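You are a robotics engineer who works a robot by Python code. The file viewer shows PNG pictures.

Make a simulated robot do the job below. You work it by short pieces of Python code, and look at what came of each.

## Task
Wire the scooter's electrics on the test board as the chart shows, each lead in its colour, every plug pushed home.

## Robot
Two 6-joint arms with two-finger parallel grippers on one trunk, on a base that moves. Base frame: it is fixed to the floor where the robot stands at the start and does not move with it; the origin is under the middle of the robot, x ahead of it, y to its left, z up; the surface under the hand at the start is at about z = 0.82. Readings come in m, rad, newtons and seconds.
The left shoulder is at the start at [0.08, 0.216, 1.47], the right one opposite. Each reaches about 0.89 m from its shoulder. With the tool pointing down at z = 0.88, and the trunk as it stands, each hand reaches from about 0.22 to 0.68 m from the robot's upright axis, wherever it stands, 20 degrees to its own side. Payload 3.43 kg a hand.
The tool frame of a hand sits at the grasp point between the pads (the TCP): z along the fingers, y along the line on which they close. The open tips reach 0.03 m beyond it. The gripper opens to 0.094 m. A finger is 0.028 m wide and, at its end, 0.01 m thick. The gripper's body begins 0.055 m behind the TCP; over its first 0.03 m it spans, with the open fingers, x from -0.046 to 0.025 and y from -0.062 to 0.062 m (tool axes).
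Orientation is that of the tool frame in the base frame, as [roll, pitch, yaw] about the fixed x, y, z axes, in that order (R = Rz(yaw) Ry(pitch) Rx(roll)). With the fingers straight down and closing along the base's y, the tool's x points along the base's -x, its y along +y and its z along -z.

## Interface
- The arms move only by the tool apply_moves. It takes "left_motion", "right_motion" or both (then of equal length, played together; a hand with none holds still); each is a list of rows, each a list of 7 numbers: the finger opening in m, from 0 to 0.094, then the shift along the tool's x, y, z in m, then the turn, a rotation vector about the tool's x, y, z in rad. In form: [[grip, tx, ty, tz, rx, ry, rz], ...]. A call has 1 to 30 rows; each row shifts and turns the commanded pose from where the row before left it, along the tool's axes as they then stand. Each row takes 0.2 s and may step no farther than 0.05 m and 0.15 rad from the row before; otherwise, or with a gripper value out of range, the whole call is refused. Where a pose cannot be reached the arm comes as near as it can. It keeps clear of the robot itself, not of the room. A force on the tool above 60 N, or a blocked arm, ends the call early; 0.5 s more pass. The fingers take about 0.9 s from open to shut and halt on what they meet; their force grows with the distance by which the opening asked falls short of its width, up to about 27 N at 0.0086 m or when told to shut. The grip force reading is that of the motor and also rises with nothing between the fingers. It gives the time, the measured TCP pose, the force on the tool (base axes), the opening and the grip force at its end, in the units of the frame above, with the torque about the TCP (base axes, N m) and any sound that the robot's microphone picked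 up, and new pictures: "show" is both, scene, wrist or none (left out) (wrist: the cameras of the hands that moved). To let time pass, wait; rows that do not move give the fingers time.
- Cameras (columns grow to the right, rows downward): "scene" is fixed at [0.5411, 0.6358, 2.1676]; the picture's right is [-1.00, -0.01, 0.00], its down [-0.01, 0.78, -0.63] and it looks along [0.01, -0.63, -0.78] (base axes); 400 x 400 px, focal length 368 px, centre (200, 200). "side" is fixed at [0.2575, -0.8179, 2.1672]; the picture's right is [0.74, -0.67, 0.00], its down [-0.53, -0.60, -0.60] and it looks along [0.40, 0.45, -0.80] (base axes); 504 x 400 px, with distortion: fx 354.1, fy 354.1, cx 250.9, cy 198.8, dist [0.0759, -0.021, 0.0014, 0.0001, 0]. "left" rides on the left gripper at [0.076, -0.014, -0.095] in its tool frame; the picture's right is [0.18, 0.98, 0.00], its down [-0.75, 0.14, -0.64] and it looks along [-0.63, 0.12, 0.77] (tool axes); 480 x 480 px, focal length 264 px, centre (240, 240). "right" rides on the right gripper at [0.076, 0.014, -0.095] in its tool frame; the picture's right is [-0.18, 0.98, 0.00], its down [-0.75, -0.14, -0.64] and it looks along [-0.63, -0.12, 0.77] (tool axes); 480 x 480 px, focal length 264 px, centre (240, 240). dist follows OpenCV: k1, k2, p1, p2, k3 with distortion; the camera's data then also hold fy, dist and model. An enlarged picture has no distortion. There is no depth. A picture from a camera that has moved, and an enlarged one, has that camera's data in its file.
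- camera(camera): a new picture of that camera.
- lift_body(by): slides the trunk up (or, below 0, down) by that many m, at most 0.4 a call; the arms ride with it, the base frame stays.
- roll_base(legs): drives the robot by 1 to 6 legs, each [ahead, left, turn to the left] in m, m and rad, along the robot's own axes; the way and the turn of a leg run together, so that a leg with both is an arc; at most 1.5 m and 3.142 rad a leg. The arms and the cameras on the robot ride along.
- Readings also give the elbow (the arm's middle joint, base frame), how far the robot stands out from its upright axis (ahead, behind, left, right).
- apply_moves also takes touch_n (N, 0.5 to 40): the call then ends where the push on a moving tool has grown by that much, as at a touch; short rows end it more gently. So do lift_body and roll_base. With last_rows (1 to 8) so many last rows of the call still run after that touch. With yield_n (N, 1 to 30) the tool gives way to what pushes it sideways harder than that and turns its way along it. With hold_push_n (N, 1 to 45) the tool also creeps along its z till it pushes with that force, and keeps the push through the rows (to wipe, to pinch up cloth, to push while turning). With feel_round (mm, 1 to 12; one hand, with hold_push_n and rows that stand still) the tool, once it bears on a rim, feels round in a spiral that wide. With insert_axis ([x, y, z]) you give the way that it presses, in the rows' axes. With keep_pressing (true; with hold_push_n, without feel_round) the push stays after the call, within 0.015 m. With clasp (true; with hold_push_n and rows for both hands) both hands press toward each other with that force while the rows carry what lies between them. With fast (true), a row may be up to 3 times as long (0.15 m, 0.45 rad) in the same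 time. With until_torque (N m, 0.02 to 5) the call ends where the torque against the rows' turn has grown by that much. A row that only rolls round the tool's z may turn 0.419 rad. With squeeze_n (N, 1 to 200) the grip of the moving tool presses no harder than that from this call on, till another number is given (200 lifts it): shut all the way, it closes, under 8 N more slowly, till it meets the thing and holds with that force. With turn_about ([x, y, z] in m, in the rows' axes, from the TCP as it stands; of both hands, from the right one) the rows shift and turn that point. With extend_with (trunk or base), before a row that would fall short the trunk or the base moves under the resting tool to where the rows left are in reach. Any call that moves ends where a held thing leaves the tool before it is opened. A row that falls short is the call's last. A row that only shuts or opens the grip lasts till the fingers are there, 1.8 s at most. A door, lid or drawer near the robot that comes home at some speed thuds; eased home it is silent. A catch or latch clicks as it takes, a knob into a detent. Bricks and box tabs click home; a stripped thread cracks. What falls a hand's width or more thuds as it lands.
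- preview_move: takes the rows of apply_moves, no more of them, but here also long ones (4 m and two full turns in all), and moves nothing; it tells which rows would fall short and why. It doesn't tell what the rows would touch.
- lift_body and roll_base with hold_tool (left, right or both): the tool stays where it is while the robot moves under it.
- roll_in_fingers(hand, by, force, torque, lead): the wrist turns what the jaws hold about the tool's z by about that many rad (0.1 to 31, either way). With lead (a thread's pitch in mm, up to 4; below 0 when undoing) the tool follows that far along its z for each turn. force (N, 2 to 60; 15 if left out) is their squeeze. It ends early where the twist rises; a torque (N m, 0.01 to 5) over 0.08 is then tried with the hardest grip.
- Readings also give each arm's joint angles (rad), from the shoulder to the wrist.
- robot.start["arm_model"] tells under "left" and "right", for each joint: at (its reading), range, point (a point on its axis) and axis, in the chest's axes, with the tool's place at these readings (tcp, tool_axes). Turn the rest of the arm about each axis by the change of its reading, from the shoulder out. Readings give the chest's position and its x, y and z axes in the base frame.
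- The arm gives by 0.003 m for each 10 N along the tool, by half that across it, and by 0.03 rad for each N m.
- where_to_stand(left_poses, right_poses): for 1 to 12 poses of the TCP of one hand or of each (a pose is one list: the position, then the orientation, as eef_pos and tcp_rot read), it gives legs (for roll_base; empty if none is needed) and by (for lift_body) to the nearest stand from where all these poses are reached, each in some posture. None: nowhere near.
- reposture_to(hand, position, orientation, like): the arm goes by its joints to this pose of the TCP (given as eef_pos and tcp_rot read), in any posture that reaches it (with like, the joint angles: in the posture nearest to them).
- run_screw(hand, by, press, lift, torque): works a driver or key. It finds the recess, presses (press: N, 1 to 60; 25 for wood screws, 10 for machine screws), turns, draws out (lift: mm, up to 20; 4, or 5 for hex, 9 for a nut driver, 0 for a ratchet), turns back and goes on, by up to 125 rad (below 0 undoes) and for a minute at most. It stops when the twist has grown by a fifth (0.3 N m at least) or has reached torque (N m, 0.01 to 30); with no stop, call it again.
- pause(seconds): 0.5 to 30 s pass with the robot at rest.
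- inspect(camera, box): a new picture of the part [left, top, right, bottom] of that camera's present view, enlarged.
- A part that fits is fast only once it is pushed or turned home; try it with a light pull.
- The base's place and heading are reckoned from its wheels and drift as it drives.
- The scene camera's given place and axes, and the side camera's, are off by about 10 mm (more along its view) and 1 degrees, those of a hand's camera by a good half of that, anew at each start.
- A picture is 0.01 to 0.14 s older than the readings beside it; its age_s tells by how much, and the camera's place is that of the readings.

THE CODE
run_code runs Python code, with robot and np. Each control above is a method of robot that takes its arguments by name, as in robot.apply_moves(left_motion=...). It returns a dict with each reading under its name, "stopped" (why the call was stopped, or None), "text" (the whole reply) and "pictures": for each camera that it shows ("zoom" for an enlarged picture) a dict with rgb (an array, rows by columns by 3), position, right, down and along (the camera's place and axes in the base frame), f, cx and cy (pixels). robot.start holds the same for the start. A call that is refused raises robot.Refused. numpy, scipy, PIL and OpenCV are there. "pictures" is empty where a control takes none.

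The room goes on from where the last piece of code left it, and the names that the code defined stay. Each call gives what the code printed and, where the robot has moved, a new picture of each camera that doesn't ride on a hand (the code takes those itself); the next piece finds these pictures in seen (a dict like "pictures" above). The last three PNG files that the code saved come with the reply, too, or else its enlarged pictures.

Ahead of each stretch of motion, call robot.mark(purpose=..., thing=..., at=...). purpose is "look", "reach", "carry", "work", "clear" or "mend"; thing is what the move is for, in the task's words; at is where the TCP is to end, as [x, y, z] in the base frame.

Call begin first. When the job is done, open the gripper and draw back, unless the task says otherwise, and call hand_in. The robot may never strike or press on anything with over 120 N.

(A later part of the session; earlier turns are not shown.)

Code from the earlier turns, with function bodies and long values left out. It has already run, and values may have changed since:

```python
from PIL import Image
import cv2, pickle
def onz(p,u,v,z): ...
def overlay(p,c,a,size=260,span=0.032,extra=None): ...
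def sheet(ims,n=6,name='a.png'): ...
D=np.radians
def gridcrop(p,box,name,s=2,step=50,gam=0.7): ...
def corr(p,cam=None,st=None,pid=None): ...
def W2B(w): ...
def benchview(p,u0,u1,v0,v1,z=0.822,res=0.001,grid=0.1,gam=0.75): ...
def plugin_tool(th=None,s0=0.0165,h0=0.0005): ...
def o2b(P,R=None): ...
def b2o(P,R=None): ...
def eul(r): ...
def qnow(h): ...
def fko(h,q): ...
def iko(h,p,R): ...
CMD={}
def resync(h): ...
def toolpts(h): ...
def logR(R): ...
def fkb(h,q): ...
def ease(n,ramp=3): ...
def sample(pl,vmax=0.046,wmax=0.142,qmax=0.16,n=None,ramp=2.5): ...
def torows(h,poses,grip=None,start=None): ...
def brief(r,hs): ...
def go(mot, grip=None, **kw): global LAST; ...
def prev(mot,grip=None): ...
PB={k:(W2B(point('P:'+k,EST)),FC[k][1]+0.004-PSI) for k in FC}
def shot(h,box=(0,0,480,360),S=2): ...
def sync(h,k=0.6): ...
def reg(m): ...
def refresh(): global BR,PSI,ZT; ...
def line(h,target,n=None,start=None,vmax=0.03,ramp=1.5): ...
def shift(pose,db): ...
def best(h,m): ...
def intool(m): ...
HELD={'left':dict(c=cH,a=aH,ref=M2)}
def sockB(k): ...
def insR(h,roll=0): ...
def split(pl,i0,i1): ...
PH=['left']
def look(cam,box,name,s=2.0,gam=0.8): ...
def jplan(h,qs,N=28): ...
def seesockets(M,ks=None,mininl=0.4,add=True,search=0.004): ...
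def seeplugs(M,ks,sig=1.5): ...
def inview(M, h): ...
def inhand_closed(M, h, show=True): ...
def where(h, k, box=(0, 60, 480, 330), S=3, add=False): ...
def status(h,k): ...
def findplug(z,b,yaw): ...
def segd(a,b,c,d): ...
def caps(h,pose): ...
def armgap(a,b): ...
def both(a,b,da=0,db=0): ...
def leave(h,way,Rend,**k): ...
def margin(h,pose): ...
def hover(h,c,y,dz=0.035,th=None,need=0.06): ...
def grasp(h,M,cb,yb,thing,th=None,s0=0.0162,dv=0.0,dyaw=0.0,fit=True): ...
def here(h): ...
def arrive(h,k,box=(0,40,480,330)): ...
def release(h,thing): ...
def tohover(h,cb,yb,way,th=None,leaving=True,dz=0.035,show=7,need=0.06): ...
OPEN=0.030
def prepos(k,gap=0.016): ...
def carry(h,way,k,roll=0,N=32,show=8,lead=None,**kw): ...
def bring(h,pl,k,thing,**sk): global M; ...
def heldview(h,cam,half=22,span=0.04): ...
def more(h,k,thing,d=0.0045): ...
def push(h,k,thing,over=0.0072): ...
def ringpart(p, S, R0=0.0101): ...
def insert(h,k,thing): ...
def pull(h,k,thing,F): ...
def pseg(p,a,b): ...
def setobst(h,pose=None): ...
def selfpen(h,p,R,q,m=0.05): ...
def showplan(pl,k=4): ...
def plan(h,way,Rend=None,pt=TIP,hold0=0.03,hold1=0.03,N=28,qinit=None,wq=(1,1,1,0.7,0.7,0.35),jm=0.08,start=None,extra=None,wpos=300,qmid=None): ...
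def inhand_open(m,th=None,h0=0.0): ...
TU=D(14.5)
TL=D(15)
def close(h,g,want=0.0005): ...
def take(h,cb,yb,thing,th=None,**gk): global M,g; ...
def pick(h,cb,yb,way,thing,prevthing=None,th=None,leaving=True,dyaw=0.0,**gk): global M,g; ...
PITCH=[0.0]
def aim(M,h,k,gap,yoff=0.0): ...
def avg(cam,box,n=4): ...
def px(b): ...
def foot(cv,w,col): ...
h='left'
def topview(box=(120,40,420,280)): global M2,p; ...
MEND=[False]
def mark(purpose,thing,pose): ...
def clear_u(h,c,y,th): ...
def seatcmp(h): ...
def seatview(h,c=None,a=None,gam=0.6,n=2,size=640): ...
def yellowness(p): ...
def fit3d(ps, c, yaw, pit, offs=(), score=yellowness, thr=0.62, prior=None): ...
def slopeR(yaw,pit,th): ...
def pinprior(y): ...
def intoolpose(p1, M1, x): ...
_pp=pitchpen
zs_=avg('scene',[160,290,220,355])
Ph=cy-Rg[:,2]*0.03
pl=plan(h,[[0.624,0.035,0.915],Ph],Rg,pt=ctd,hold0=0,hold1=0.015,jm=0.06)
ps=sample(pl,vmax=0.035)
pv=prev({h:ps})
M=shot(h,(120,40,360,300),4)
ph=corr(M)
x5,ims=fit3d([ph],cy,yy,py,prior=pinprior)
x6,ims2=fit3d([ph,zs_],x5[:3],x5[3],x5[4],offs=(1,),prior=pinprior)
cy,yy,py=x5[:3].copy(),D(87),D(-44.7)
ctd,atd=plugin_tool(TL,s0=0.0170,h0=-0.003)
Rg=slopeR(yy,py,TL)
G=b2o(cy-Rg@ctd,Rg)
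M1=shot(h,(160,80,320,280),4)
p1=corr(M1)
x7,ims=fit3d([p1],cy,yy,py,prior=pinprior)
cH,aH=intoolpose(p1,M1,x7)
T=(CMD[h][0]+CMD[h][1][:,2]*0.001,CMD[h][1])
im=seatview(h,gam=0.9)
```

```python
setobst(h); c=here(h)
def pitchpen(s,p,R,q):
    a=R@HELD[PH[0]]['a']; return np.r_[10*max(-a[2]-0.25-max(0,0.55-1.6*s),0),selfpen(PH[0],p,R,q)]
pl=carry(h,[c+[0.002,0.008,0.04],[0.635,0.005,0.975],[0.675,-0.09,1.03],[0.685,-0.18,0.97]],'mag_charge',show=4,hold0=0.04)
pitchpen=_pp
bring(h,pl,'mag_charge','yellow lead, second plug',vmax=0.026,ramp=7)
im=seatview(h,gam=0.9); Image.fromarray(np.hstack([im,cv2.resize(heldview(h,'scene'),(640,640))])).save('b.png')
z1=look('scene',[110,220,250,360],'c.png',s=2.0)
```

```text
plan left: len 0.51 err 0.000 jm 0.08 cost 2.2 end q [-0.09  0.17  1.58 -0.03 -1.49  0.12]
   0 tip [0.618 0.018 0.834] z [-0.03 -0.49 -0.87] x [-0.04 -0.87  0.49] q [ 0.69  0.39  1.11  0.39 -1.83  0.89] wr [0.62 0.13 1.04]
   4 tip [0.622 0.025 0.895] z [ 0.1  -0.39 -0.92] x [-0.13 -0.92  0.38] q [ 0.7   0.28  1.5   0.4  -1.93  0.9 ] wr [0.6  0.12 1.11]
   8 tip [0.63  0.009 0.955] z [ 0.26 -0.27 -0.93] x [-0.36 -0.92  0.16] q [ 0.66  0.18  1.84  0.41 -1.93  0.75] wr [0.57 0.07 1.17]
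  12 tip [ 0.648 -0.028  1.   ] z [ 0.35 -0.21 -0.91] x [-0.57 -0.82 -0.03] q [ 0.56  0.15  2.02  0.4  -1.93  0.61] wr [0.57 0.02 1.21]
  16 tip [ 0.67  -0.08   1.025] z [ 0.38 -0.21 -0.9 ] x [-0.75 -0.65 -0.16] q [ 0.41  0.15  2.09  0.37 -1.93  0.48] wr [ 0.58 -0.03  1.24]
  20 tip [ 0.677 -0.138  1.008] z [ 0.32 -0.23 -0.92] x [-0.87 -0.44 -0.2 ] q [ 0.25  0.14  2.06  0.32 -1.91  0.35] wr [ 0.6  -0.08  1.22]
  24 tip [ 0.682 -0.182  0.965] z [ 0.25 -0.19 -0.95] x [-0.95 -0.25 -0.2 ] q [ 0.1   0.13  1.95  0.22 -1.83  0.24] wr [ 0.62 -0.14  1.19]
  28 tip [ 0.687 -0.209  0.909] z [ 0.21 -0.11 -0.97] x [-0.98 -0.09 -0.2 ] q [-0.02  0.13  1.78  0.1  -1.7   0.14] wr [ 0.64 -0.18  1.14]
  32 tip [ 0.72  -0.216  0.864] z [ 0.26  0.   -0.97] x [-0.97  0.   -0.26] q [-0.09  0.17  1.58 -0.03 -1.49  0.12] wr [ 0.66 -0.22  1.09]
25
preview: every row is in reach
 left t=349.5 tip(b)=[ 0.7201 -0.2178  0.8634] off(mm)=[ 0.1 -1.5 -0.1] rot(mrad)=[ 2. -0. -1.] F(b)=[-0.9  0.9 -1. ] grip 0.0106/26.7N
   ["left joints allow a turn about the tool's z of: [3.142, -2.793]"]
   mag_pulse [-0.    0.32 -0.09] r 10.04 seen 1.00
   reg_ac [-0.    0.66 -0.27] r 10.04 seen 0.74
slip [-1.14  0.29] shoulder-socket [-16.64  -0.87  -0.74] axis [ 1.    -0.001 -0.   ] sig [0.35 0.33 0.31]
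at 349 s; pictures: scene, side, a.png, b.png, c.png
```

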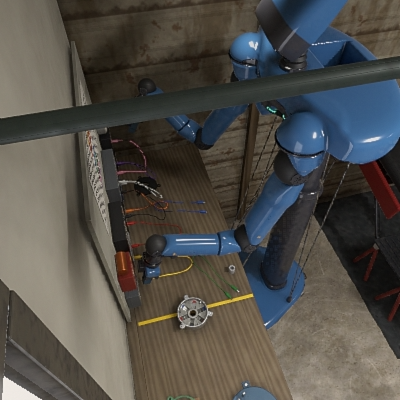

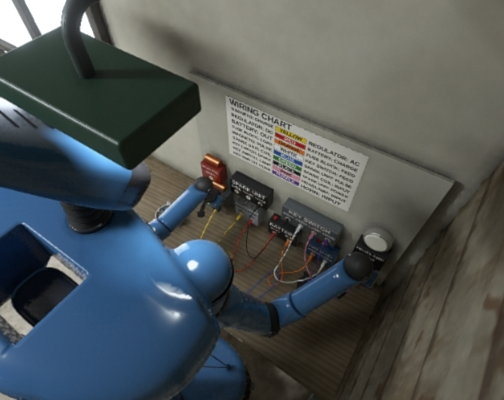

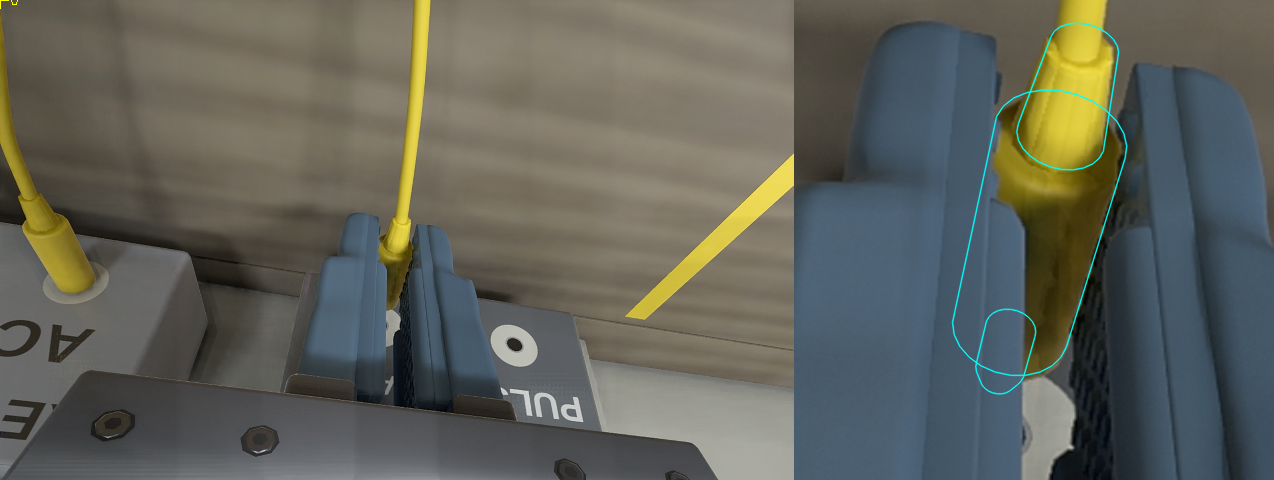

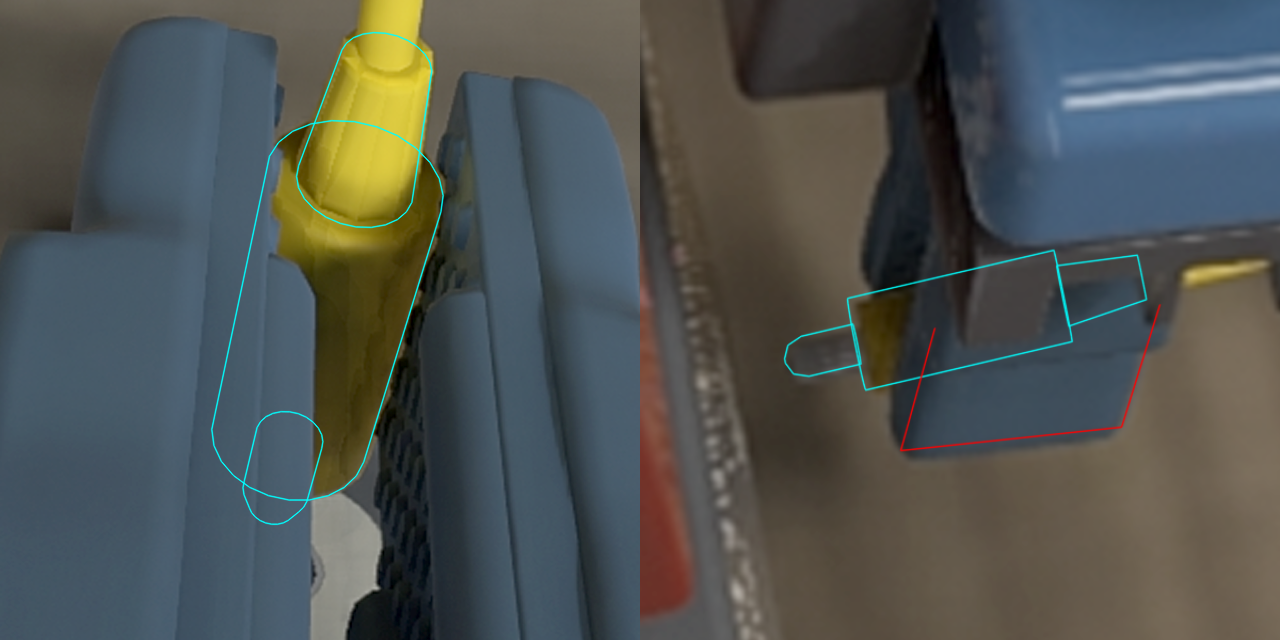

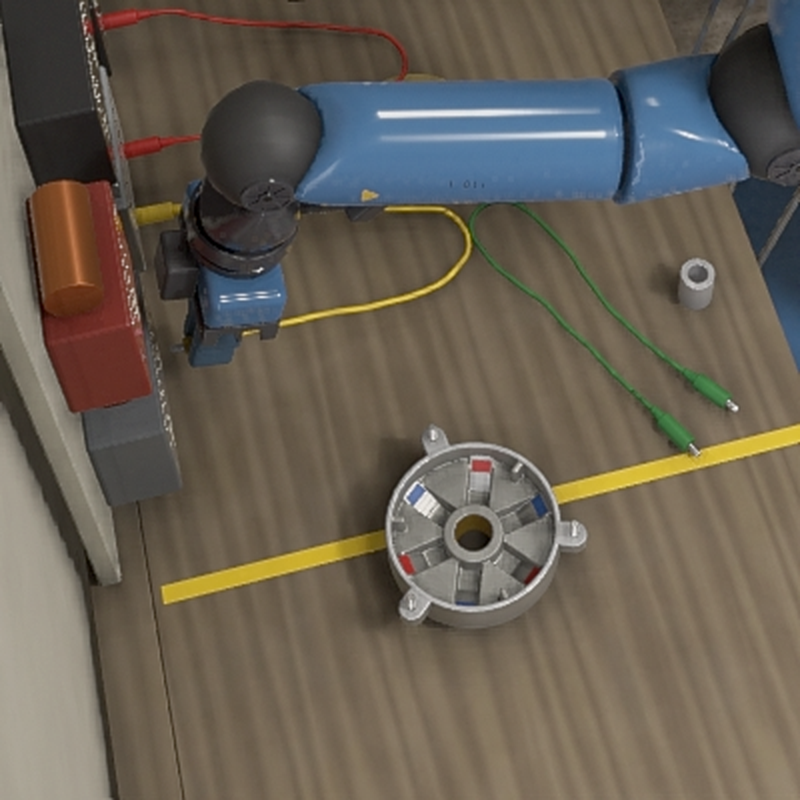

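```python
HELD[h]['c']=HELD[h]['c']+[0.0005,0,-0.0006]; HELD[h]['dx']=-0.0003; PITCH[0]=D(1.5)
ok=insert(h,'mag_charge','yellow lead, second plug'); PITCH[0]=0.0
z=avg('scene',[120,175,230,250]); Image.fromarray(benchview(z,0.36,0.77,-0.66,-0.34,res=0.0004,grid=0.05)).save('a.png')
zb=avg('scene',[180,190,220,225]); ims=[]
for k in('blue1','blue2'):
    c,yy,im=findplug(zb,*PB[k]); print(k,c.round(4),np.degrees(yy).round(1)); ims.append(im); PB[k]=(c,yy)
z1=look('side',[215,215,330,310],'b.png',s=2.0)
```

```text
left t=351.8 tip(b)=[ 0.738  -0.2157  0.8629] off(mm)=[-4.8  0.5 -0.2] rot(mrad)=[ 1. 14. -3.] F(b)=[-11.9  -3.2   0.1] grip 0.0105/26.9N
   ["left joints allow a turn about the tool's z of: [2.967, -2.793]", 'heard: snap']
   mag_pulse [-0.    0.86 -0.23] r 10.05 seen 1.00
slip [-1.25  0.15] shoulder-socket (mm) [ 0.28  0.76 -1.2 ]
 left t=352.9 tip(b)=[ 0.738  -0.2156  0.8625] off(mm)=[ 3.   1.3 -0.7] rot(mrad)=[ 3. -1.  1.] F(b)=[ 4.   0.1 -1.9] grip 0.0105/27.1N
   ["left joints allow a turn about the tool's z of: [2.967, -2.793]"]
   mag_pulse [0.   0.73 0.39] r 10.03 seen 1.00
slip [-0.9   0.14] shoulder-socket (mm) [ 0.66  0.73 -1.47]
HOLDS
blue1 [ 0.4155 -0.5089  0.8253] 159.2
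blue2 [ 0.4114 -0.5657  0.8253] 167.9
at 353 s; pictures: scene, side, c.png, a.png, b.png
```

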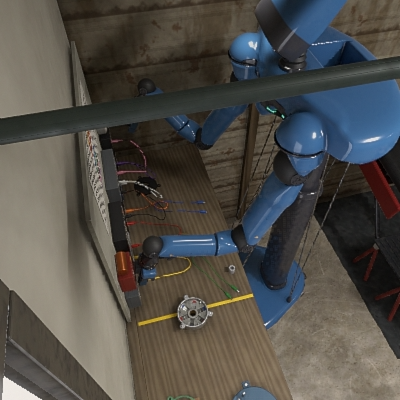

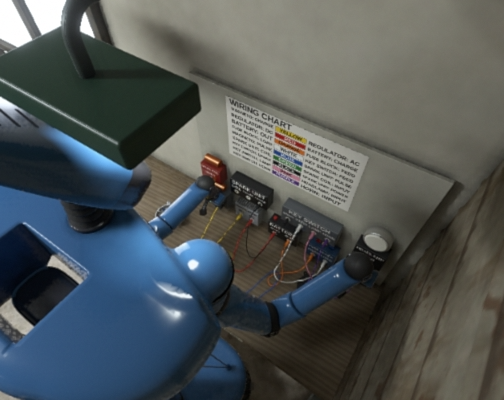

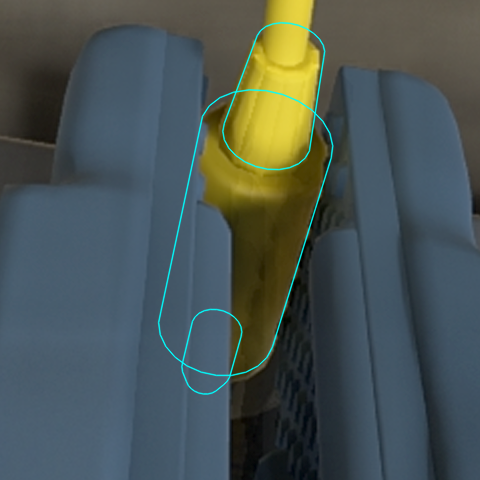

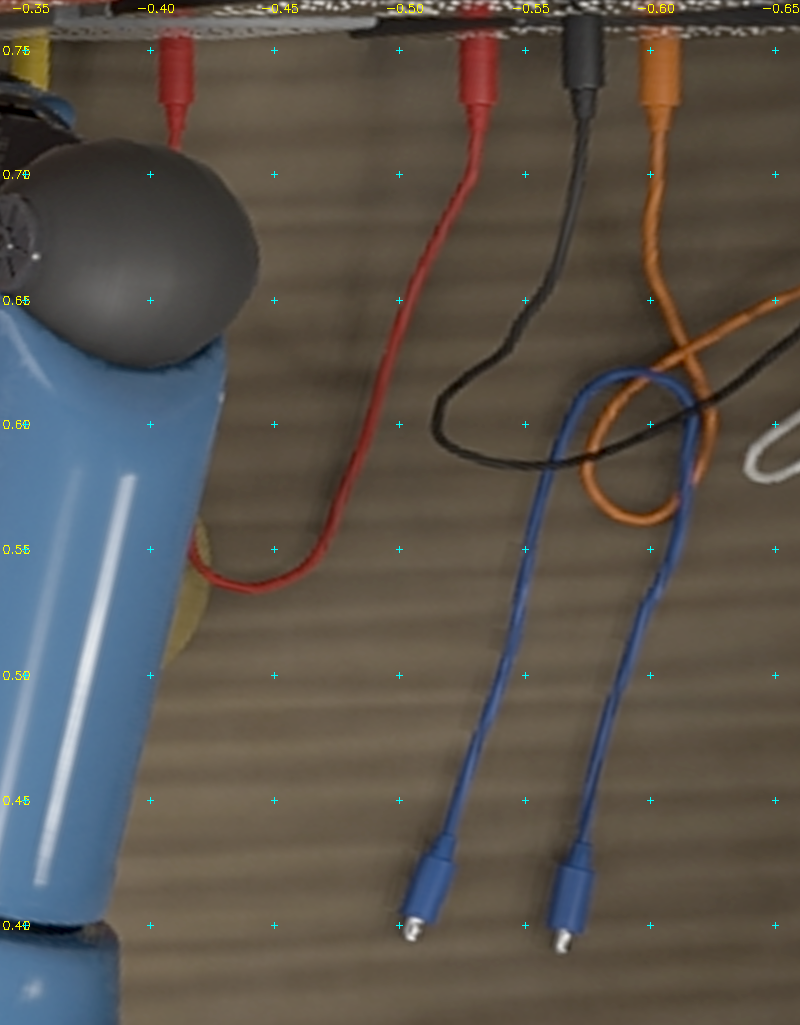

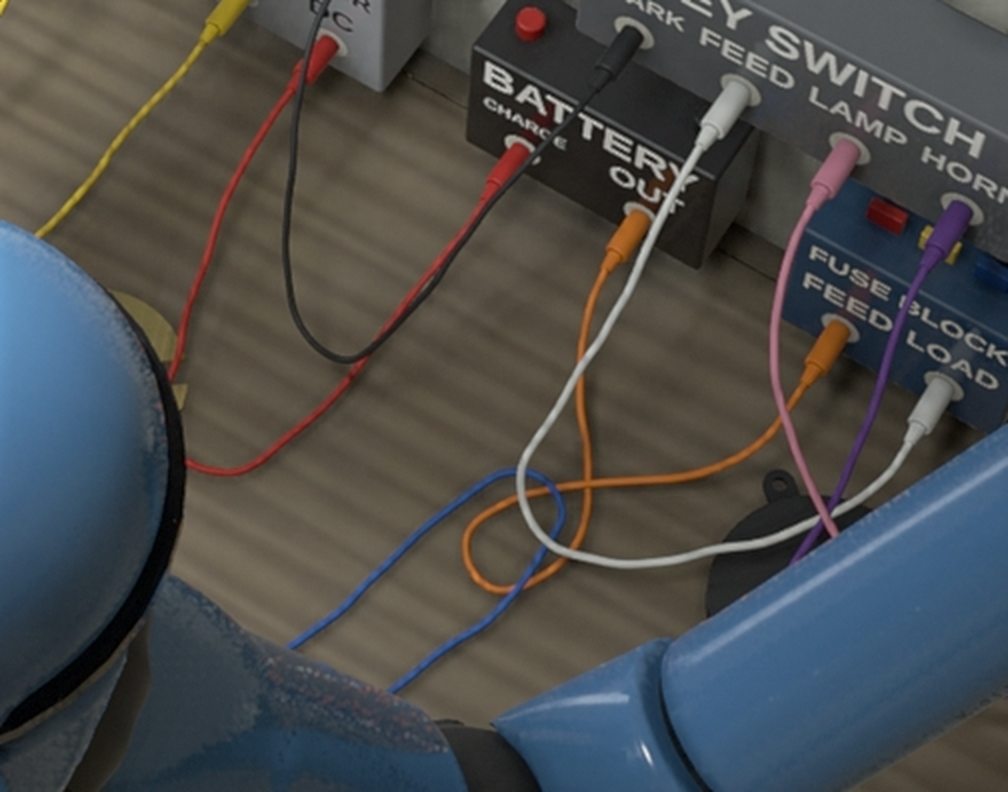

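```python
way=[[0.62,-0.28,0.945],[0.47,-0.44,0.925]]
ps=tohover(h,*PB['blue1'],way,th=TU,show=4); print(len(ps)); A,B=both(ps,[CMD['right']]); print(armgap(A,B)); pv=prev({h:ps})
setobst(h); print(max(selfpen(h,*o2b(*p_),iko(h,*p_)[0]).max() for p_ in ps))
```

```text
plan left: len 0.50 err 0.000 jm 0.06 cost 1.8 end q [-0.98  0.21  1.52  0.16 -1.93 -2.46]
   0 tip [ 0.735 -0.217  0.863] z [ 0.28  0.   -0.96] x [-0.96 -0.   -0.28] q [-0.09  0.2   1.55 -0.03 -1.46  0.12] wr [ 0.67 -0.22  1.09]
   4 tip [ 0.693 -0.219  0.917] z [ 0.23  0.02 -0.97] x [-0.96  0.15 -0.23] q [-0.11  0.14  1.8  -0.05 -1.71 -0.02] wr [ 0.64 -0.22  1.15]
   8 tip [ 0.64  -0.258  0.94 ] z [ 0.17 -0.02 -0.98] x [-0.79  0.59 -0.15] q [-0.21  0.08  1.97 -0.02 -1.87 -0.4 ] wr [ 0.6  -0.25  1.17]
  12 tip [ 0.588 -0.305  0.942] z [ 0.11 -0.07 -0.99] x [-0.33  0.94 -0.11] q [-0.34  0.01  2.05  0.03 -1.93 -0.85] wr [ 0.56 -0.29  1.18]
  16 tip [ 0.539 -0.357  0.938] z [ 0.05 -0.13 -0.99] x [ 0.29  0.95 -0.11] q [-0.49 -0.03  2.08  0.09 -1.95 -1.32] wr [ 0.53 -0.33  1.17]
  20 tip [ 0.494 -0.412  0.929] z [-0.04 -0.16 -0.99] x [ 0.8   0.58 -0.13] q [-0.65 -0.02  2.05  0.16 -1.95 -1.77] wr [ 0.5  -0.37  1.16]
  24 tip [ 0.452 -0.467  0.907] z [-0.15 -0.11 -0.98] x [ 0.99  0.03 -0.16] q [-0.82  0.05  1.89  0.2  -1.95 -2.18] wr [ 0.49 -0.44  1.14]
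  28 tip [ 0.422 -0.511  0.858] z [-0.23  0.09 -0.97] x [ 0.9  -0.34 -0.25] q [-0.98  0.21  1.52  0.16 -1.93 -2.46] wr [ 0.48 -0.53  1.09]
28
[0.31 0.31 0.31 0.31 0.31 0.31 0.31 0.31 0.31 0.31 0.31 0.31 0.31 0.3  0.29 0.28 0.27 0.25 0.23 0.21 0.19 0.17 0.16 0.14 0.13 0.11 0.1  0.09]
preview: every row is in reach
0
at 353 s; pictures: scene, side
```

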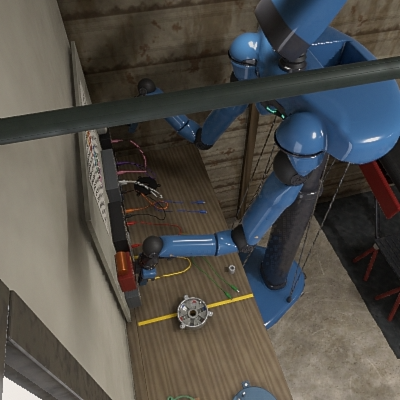

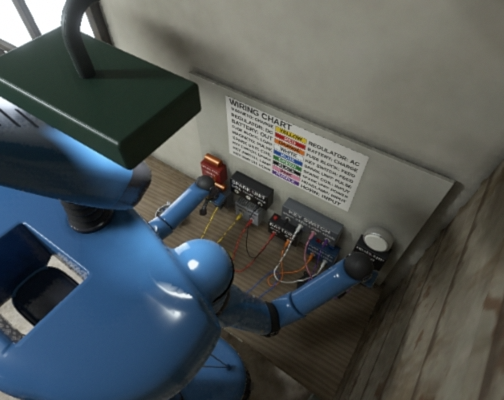

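```python
ok=pick('left',*PB['blue1'],way,'blue lead, first plug',prevthing='yellow lead, second plug',th=TU,s0=0.0157); print(ok)
```

```text
plan left: len 0.50 err 0.000 jm 0.06 cost 1.8 end q [-0.98  0.21  1.52  0.16 -1.93 -2.46]
28
preview: every row is in reach
 left t=354.1 tip(b)=[ 0.7364 -0.2171  0.8643] off(mm)=[ 1.4 -0.1  1.1] rot(mrad)=[ 3. -1.  1.] F(b)=[ 0.3 -0.2  0.1] grip 0.0295/0.0N
   ["left joints allow a turn about the tool's z of: [2.967, -2.793]"]
 left t=360.2 tip(b)=[ 0.4231 -0.5106  0.858 ] off(mm)=[ 1.3  0.6 -0. ] rot(mrad)=[ 2. -2. -2.] F(b)=[ 0.8 -0.2  0.2] grip 0.0295/0.1N
   ["left joints allow a turn about the tool's z of: [0.524, -5.411]"]
plug [ 0.4156 -0.5089  0.8253] 158.4 moved [0.  0.1 0. ] -0.7
margin 0.186
 left t=363.2 tip(b)=[ 0.4193 -0.5095  0.824 ] off(mm)=[1.7 0.2 5. ] rot(mrad)=[ 1. -2.  2.] F(b)=[0.4 0.3 0.9] grip 0.0295/0.2N
   ["left joints allow a turn about the tool's z of: [0.524, -5.411]", "stopped in row 13 (left hand): the force on the tool changed by as much as was asked; the commanded pose now lies on the row's line, as far along as the tool got"]
corner above bench (mm) 0.26
seat [ 1.13  0.58 -0.1 ]
 left t=363.6 tip(b)=[ 0.4192 -0.5096  0.824 ] off(mm)=[ 0.6 -0.3  0.7] rot(mrad)=[0. 0. 2.] F(b)=[1.1 0.  3.9] grip 0.0294/0.1N
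   ["left joints allow a turn about the tool's z of: [0.524, -5.411]"]
seat [ 0.92  0.44 -0.07]
 left t=364.4 tip(b)=[ 0.4188 -0.5116  0.823 ] off(mm)=[ 0.  -2.3 -0.3] rot(mrad)=[-5. -0.  1.] F(b)=[ 0.8 -1.8  3.3] grip 0.0105/26.9N
   ["left joints allow a turn about the tool's z of: [0.524, -5.411]"]
True
at 364 s; pictures: scene, side, b.png, a.png
```

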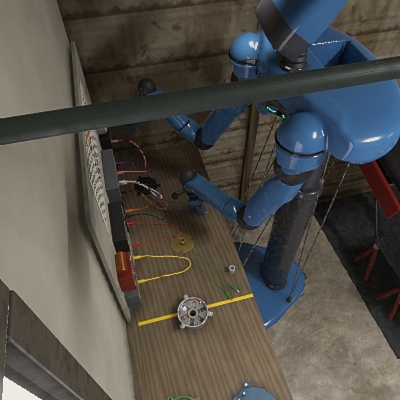

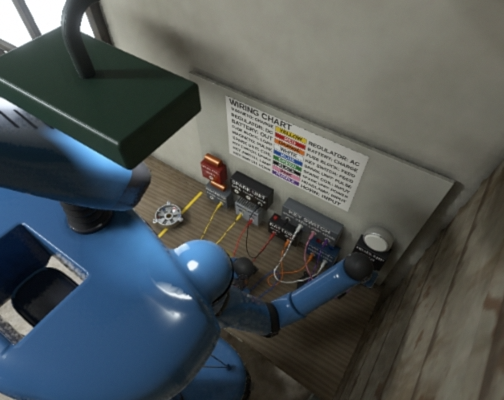

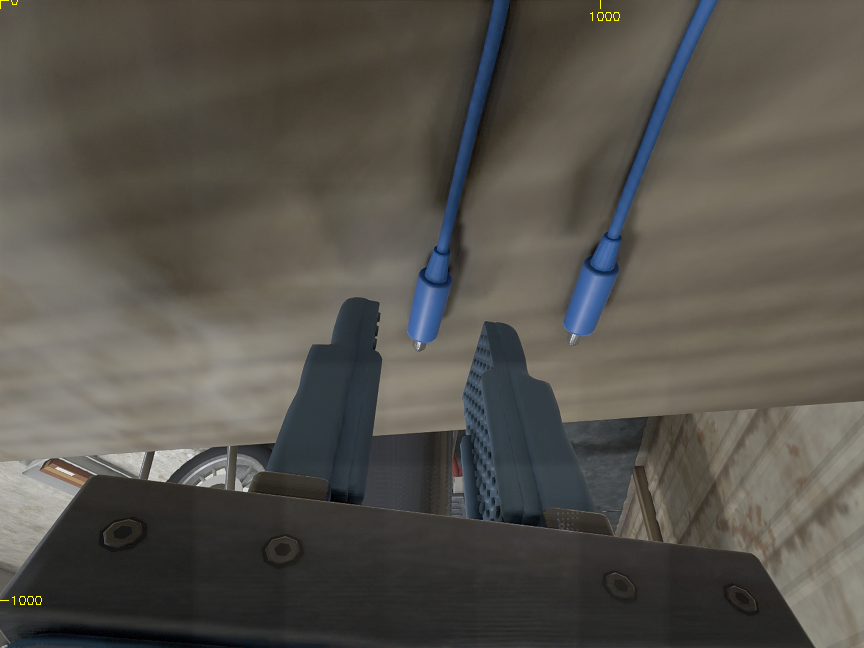

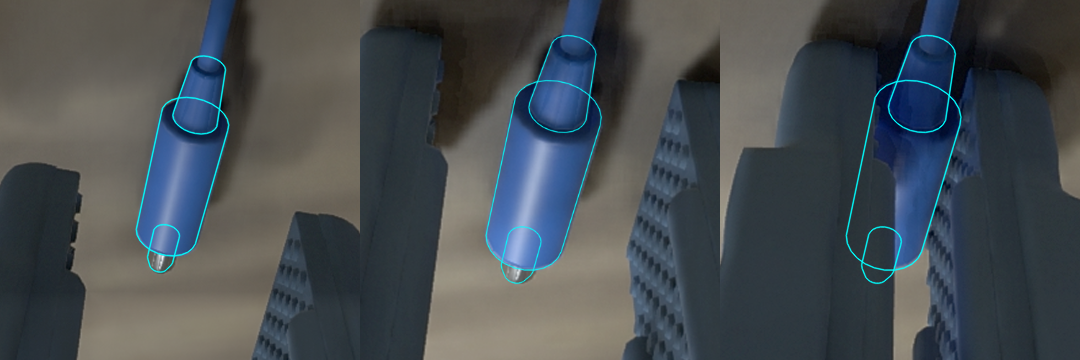

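```python
setobst(h); c=here(h)
pl=carry(h,[c+[0.006,0.002,0.04],[0.475,-0.475,1.0],[0.555,-0.405,1.09],[0.645,-0.368,1.05]],'su_pulse',show=3,hold0=0.04,N=33)
ps=sample(pl,vmax=0.032,ramp=4); print(len(ps)); A,B=both(ps,[CMD['right']]); print(armgap(A,B).min())
```

```text
plan left: len 0.53 err 0.000 jm 0.08 cost 2.6 end q [-0.41  0.4   1.75 -0.11 -1.92  0.39]
   0 tip [ 0.419 -0.51   0.823] z [-0.23  0.09 -0.97] x [ 0.9  -0.35 -0.25] q [-0.98  0.21  1.41  0.15 -1.82 -2.49] wr [ 0.47 -0.53  1.05]
   3 tip [ 0.426 -0.507  0.871] z [-0.19  0.02 -0.98] x [ 0.93 -0.32 -0.19] q [-0.96  0.16  1.63  0.16 -1.91 -2.45] wr [ 0.47 -0.51  1.1 ]
   6 tip [ 0.441 -0.5    0.917] z [-0.11 -0.12 -0.99] x [ 0.99 -0.12 -0.09] q [-0.91  0.09  1.87  0.16 -1.93 -2.26] wr [ 0.47 -0.47  1.15]
   9 tip [ 0.459 -0.488  0.961] z [-0.   -0.23 -0.97] x [ 0.98  0.2  -0.05] q [-0.86  0.04  2.07  0.15 -1.93 -1.98] wr [ 0.46 -0.43  1.19]
  12 tip [ 0.48  -0.472  1.001] z [ 0.11 -0.3  -0.95] x [ 0.84  0.54 -0.07] q [-0.81  0.01  2.22  0.13 -1.92 -1.66] wr [ 0.45 -0.4   1.22]
  15 tip [ 0.501 -0.451  1.039] z [ 0.23 -0.35 -0.91] x [ 0.57  0.81 -0.17] q [-0.75 -0.01  2.35  0.09 -1.92 -1.32] wr [ 0.45 -0.37  1.25]
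  18 tip [ 0.525 -0.426  1.071] z [ 0.34 -0.36 -0.87] x [ 0.21  0.93 -0.3 ] q [-0.69 -0.01  2.45  0.05 -1.93 -0.98] wr [ 0.44 -0.34  1.28]
  21 tip [ 0.559 -0.399  1.087] z [ 0.43 -0.31 -0.85] x [-0.2   0.88 -0.42] q [-0.61  0.02  2.46 -0.   -1.92 -0.64] wr [ 0.46 -0.33  1.29]
  24 tip [ 0.598 -0.379  1.072] z [ 0.44 -0.22 -0.87] x [-0.56  0.69 -0.46] q [-0.54  0.07  2.36 -0.05 -1.91 -0.3 ] wr [ 0.49 -0.33  1.28]
  27 tip [ 0.638 -0.367  1.05 ] z [ 0.4  -0.13 -0.91] x [-0.81  0.41 -0.42] q [-0.49  0.16  2.19 -0.09 -1.92  0.01] wr [ 0.54 -0.34  1.26]
  30 tip [ 0.675 -0.364  1.02 ] z [ 0.31 -0.05 -0.95] x [-0.94  0.15 -0.31] q [-0.45  0.26  1.97 -0.1  -1.92  0.27] wr [ 0.6  -0.35  1.24]
  33 tip [ 0.72  -0.363  1.016] z [ 0.25  0.   -0.97] x [-0.97  0.   -0.25] q [-0.41  0.4   1.75 -0.11 -1.92  0.39] wr [ 0.66 -0.36  1.24]
30
0.1
at 364 s; pictures: none, as the robot has not moved
```

```python
bring(h,pl,'su_pulse','blue lead, first plug',vmax=0.032,ramp=4)
im=seatview(h,gam=0.8); Image.fromarray(np.hstack([im,cv2.resize(heldview(h,'scene'),(640,640))])).save('b.png')
z1=look('scene',[110,160,250,300],'c.png',s=2.0)
```

```text
30
preview: every row is in reach
 left t=370.9 tip(b)=[ 0.7179 -0.3638  1.0137] off(mm)=[-1.9 -0.3 -2.2] rot(mrad)=[-1.  6. -3.] F(b)=[-0.9 -0.6 -1.2] grip 0.0105/26.8N
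   ["left joints allow a turn about the tool's z of: [3.316, -2.618]"]
   mag_pulse [ 0.    1.06 -1.38] r 10.17 seen 1.00
   mag_charge [-0.    0.69 -1.19] r 10.17 seen 0.68
   su_coil [ 0.    0.39 -0.45] r 10.16 seen 1.00
   su_power [-0.    0.29 -0.4 ] r 10.20 seen 0.72
   reg_ac [ 0.    0.21 -1.03] r 10.09 seen 0.68
   reg_dc [ 0.    0.05 -0.94] r 10.16 seen 0.75
   bat_charge [-0.   -0.2  -0.79] r 10.23 seen 0.78
   bat_out [-0.   -0.51 -0.73] r 10.19 seen 0.53
slip [-1.38  0.47] shoulder-socket [-18.25  -0.22  -2.9 ] axis [ 1.    -0.004 -0.006] sig [0.33 0.31 0.27]
at 374 s; pictures: scene, side, a.png, b.png, c.png
```

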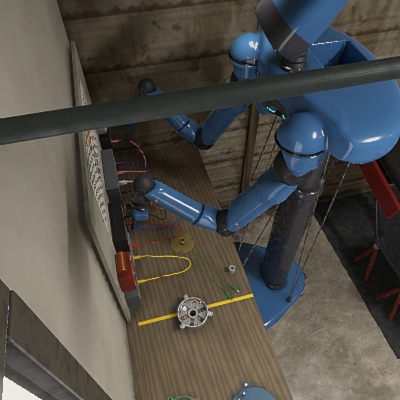

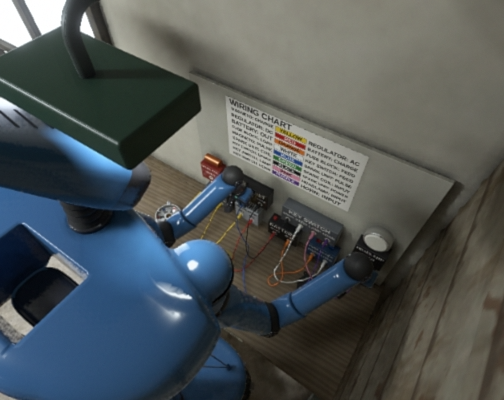

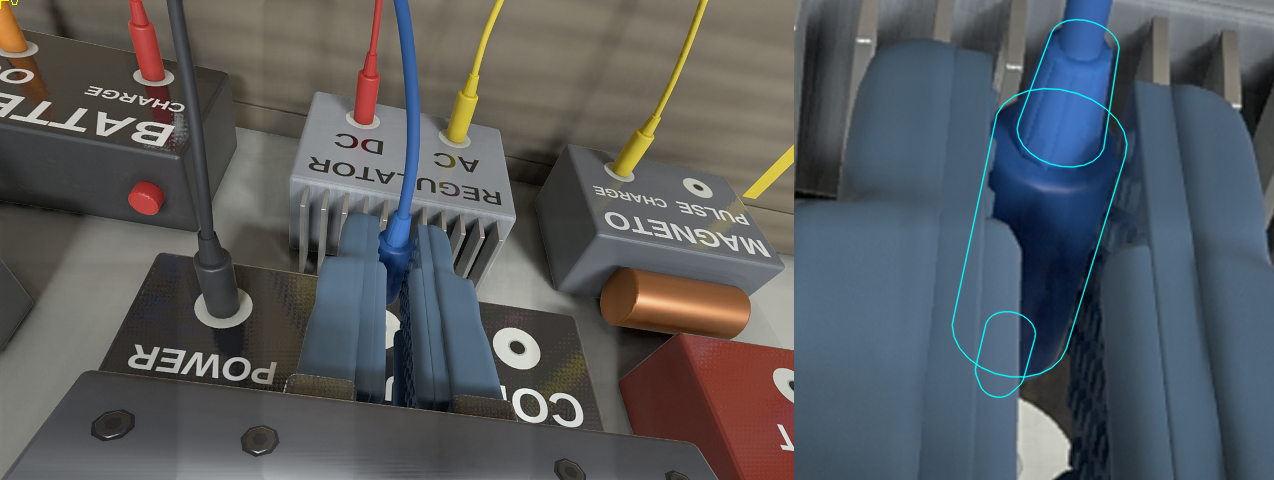

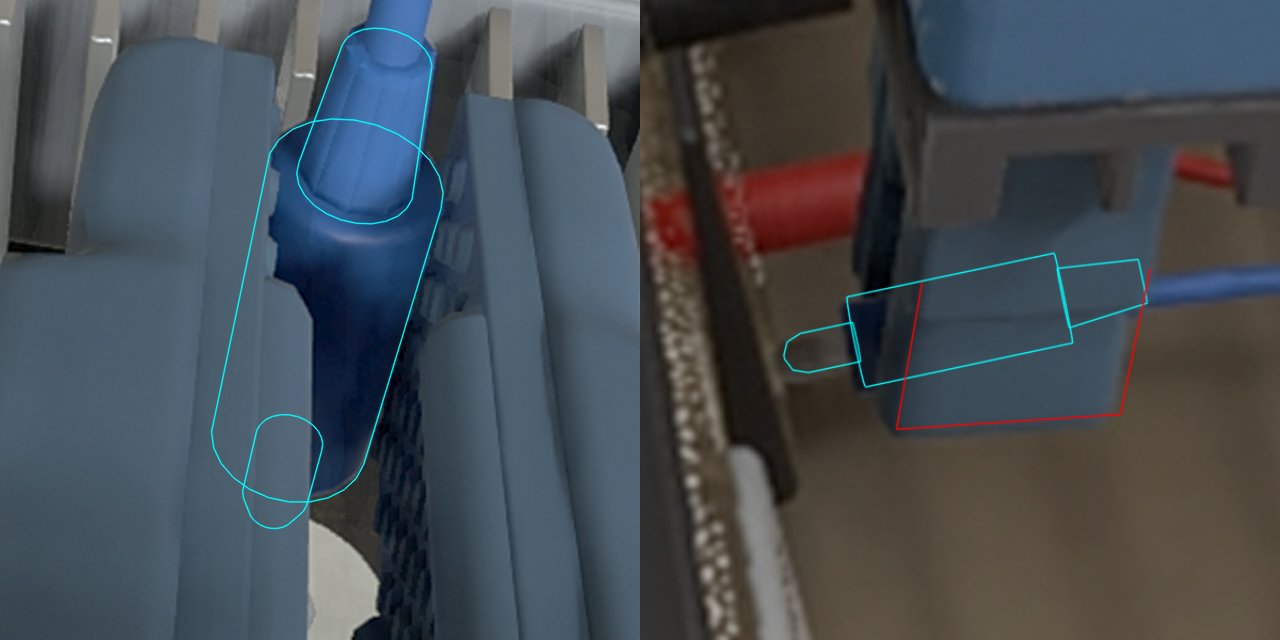

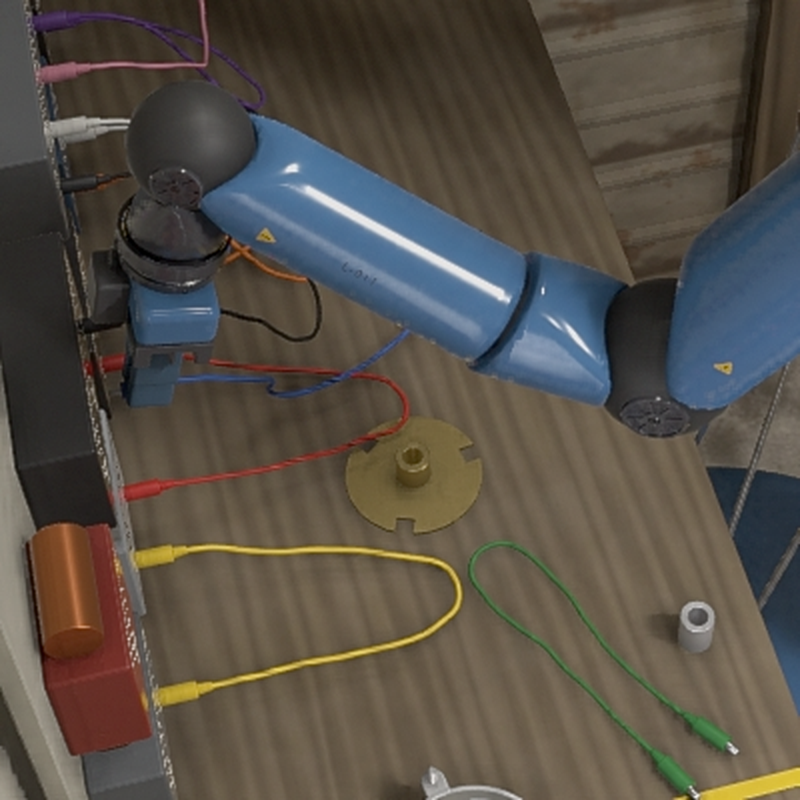

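```python
HELD[h]['dx']=-0.0006
ok=insert(h,'su_pulse','blue lead, first plug')
z1=look('side',[200,225,300,325],'a.png',s=2.0)
z2=look('right',[0,0,480,480],'b.png',s=1.5)
```

```text
left t=375.9 tip(b)=[ 0.738  -0.363   1.0176] off(mm)=[-4.6  0.2 -0. ] rot(mrad)=[-1. 14.  0.] F(b)=[-13.3   0.4  -0.6] grip 0.0105/26.7N
   ["left joints allow a turn about the tool's z of: [3.316, -2.618]", 'heard: snap']
   mag_pulse [ 0.   -1.34  2.13] r 10.03 seen 0.98
   su_coil [ 0.   -0.17  1.17] r 10.07 seen 1.00
slip [-2.02  0.36] shoulder-socket (mm) [-1.09  0.82  0.11]
 left t=377.0 tip(b)=[ 0.738  -0.3631  1.0173] off(mm)=[ 3.8  0.1 -0.3] rot(mrad)=[-5. -1.  0.] F(b)=[ 2.4 -0.2  1.7] grip 0.0105/27.1N
   ["left joints allow a turn about the tool's z of: [3.316, -2.618]"]
   mag_pulse [-0.   -1.53  1.26] r 10.04 seen 0.97
   su_coil [-0.   -0.52  0.6 ] r 10.08 seen 1.00
slip [-1.92  0.37] shoulder-socket (mm) [-1.04  0.79 -0.18]
HOLDS
at 377 s; pictures: scene, side, c.png, a.png, b.png
```

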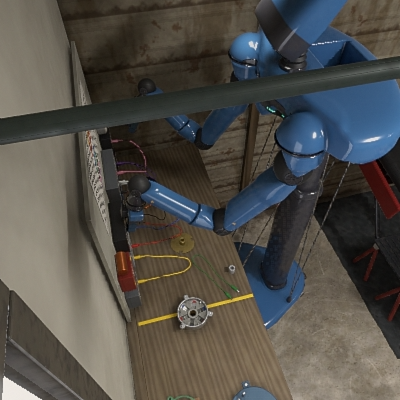

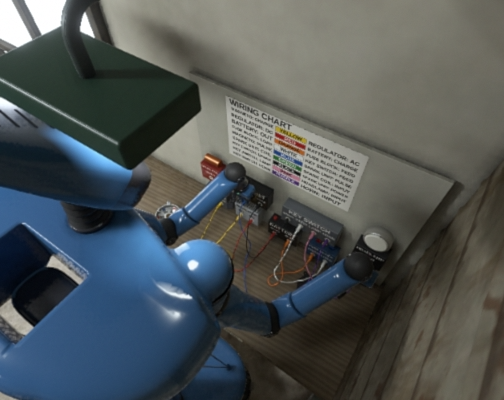

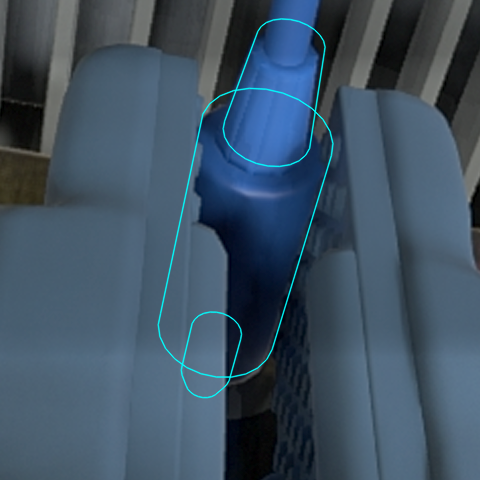

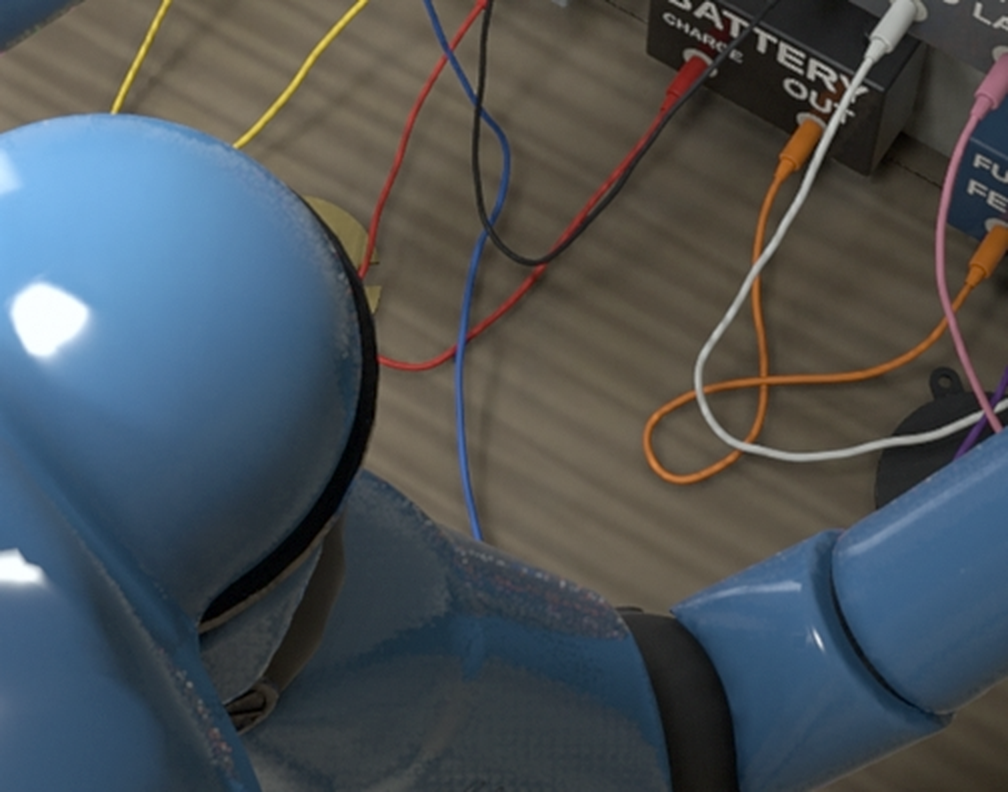

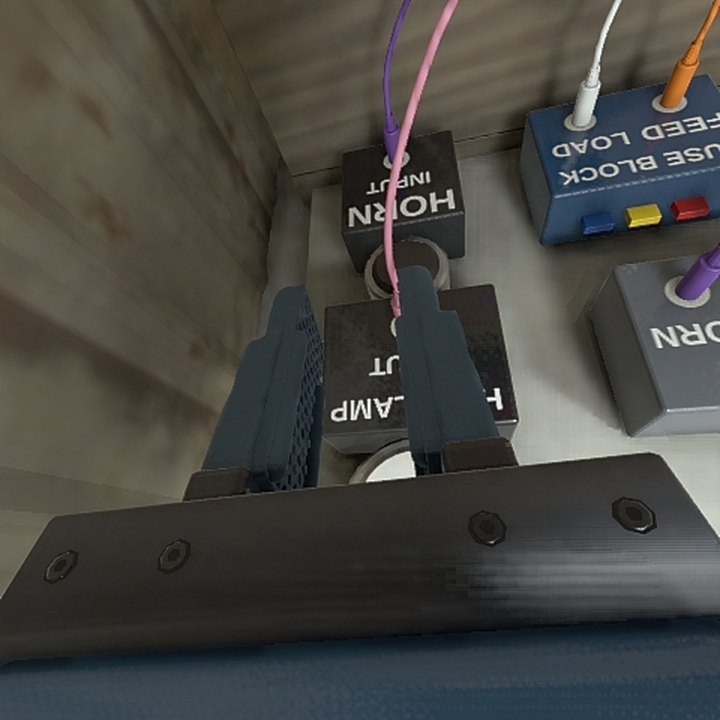

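```python
for a,b,zz in((460,360,0.8255),(460,420,0.822),(466,490,0.822),(478,540,0.822)): print(W2B(onz(z1,a/2,b/2,zz)).round(3))
zs_=avg('scene',[150,185,230,245]); Image.fromarray(benchview(zs_,0.36,0.72,-0.66,-0.36,res=0.0004,grid=0.05)).save('a.png')
```

```text
[ 0.555 -0.477  0.825]
[ 0.529 -0.495  0.822]
[ 0.5   -0.519  0.822]
[ 0.482 -0.538  0.822]
at 377 s; pictures: a.png
```

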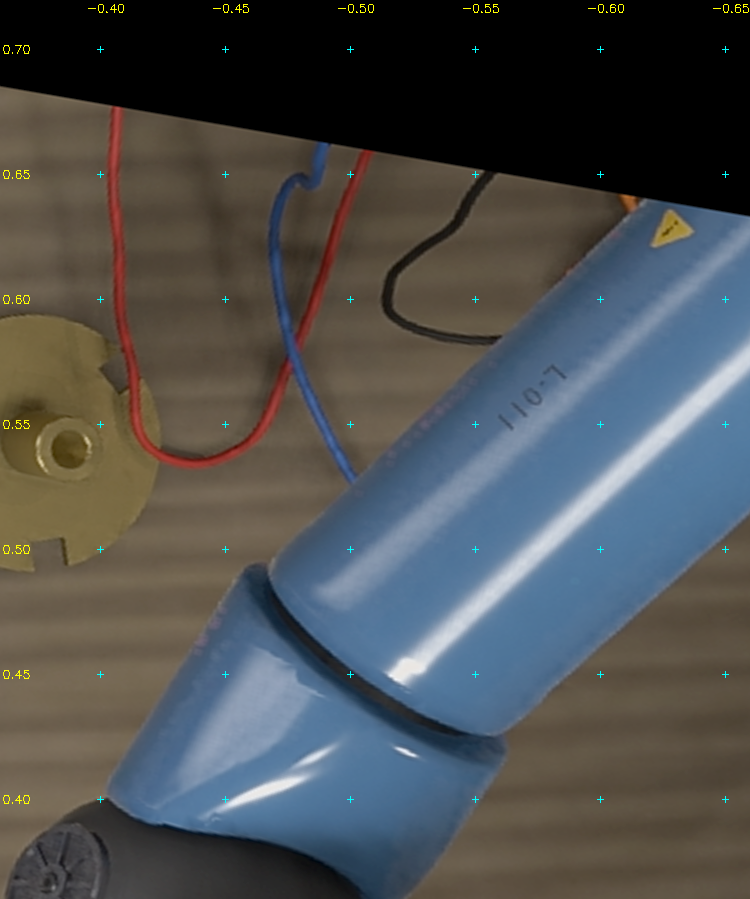

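```python
cb=np.array([0.462,-0.56,0.8253]); yb=D(228)
ps=tohover(h,cb,yb,[[0.60,-0.42,1.04],[0.51,-0.505,0.96]],th=TL,dz=0.06,show=4); print(len(ps)); A,B=both(ps,[CMD['right']]); print(armgap(A,B).min()); pv=prev({h:ps})
assert 'every row' in pv['text'] and len(ps)<=30 and armgap(A,B).min()>0.04
release(h,'blue lead, first plug')
mark('reach','blue lead, second plug',ps[-1]); r=go({h:ps},grip={h:OPEN}); sync(h)
M=shot(h,(0,0,480,360),3); gridcrop(M,(0,0,1440,1080),'b.png',0.6,200)
```

```text
plan left: len 0.44 err 0.000 jm 0.06 cost 1.2 end q [-0.89  0.22  1.59  0.26 -1.75 -1.34]
   0 tip [ 0.734 -0.363  1.018] z [ 0.25  0.   -0.97] x [-0.97 -0.   -0.25] q [-0.4   0.43  1.7  -0.11 -1.9   0.38] wr [ 0.67 -0.36  1.24]
   4 tip [ 0.702 -0.363  1.064] z [ 0.37 -0.06 -0.93] x [-0.92  0.08 -0.38] q [-0.43  0.34  1.98 -0.12 -1.95  0.3 ] wr [ 0.61 -0.35  1.28]
   8 tip [ 0.646 -0.386  1.054] z [ 0.37 -0.14 -0.92] x [-0.83  0.4  -0.4 ] q [-0.5   0.22  2.13 -0.06 -1.95  0.05] wr [ 0.56 -0.35  1.27]
  12 tip [ 0.598 -0.419  1.037] z [ 0.29 -0.22 -0.93] x [-0.59  0.72 -0.36] q [-0.58  0.15  2.17  0.02 -1.95 -0.26] wr [ 0.53 -0.37  1.26]
  16 tip [ 0.556 -0.454  1.009] z [ 0.17 -0.25 -0.95] x [-0.23  0.93 -0.29] q [-0.67  0.13  2.11  0.1  -1.95 -0.57] wr [ 0.52 -0.39  1.23]
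  20 tip [ 0.522 -0.49   0.972] z [ 0.03 -0.24 -0.97] x [ 0.15  0.96 -0.23] q [-0.75  0.15  1.97  0.17 -1.93 -0.88] wr [ 0.52 -0.43  1.2 ]
  24 tip [ 0.492 -0.524  0.931] z [-0.09 -0.21 -0.97] x [ 0.48  0.85 -0.23] q [-0.82  0.18  1.79  0.22 -1.86 -1.16] wr [ 0.51 -0.47  1.16]
  28 tip [ 0.466 -0.555  0.883] z [-0.17 -0.19 -0.97] x [ 0.65  0.72 -0.26] q [-0.89  0.22  1.59  0.26 -1.75 -1.34] wr [ 0.51 -0.51  1.11]
20
0.12
preview: every row is in reach
 left t=378.0 tip(b)=[ 0.7345 -0.3621  1.0163] off(mm)=[ 0.4  1.  -1.3] rot(mrad)=[-0. -1.  3.] F(b)=[-0.1  0.5 -0.5] grip 0.0296/0.1N
   ["left joints allow a turn about the tool's z of: [3.316, -2.618]"]
 left t=382.6 tip(b)=[ 0.4665 -0.5552  0.884 ] off(mm)=[ 0.  -0.2  0.8] rot(mrad)=[-1. -0.  3.] F(b)=[ 0.7 -0.2 -0.2] grip 0.0296/0.1N
   ["left joints allow a turn about the tool's z of: [1.571, -4.189]"]
at 383 s; pictures: scene, side, b.png
```

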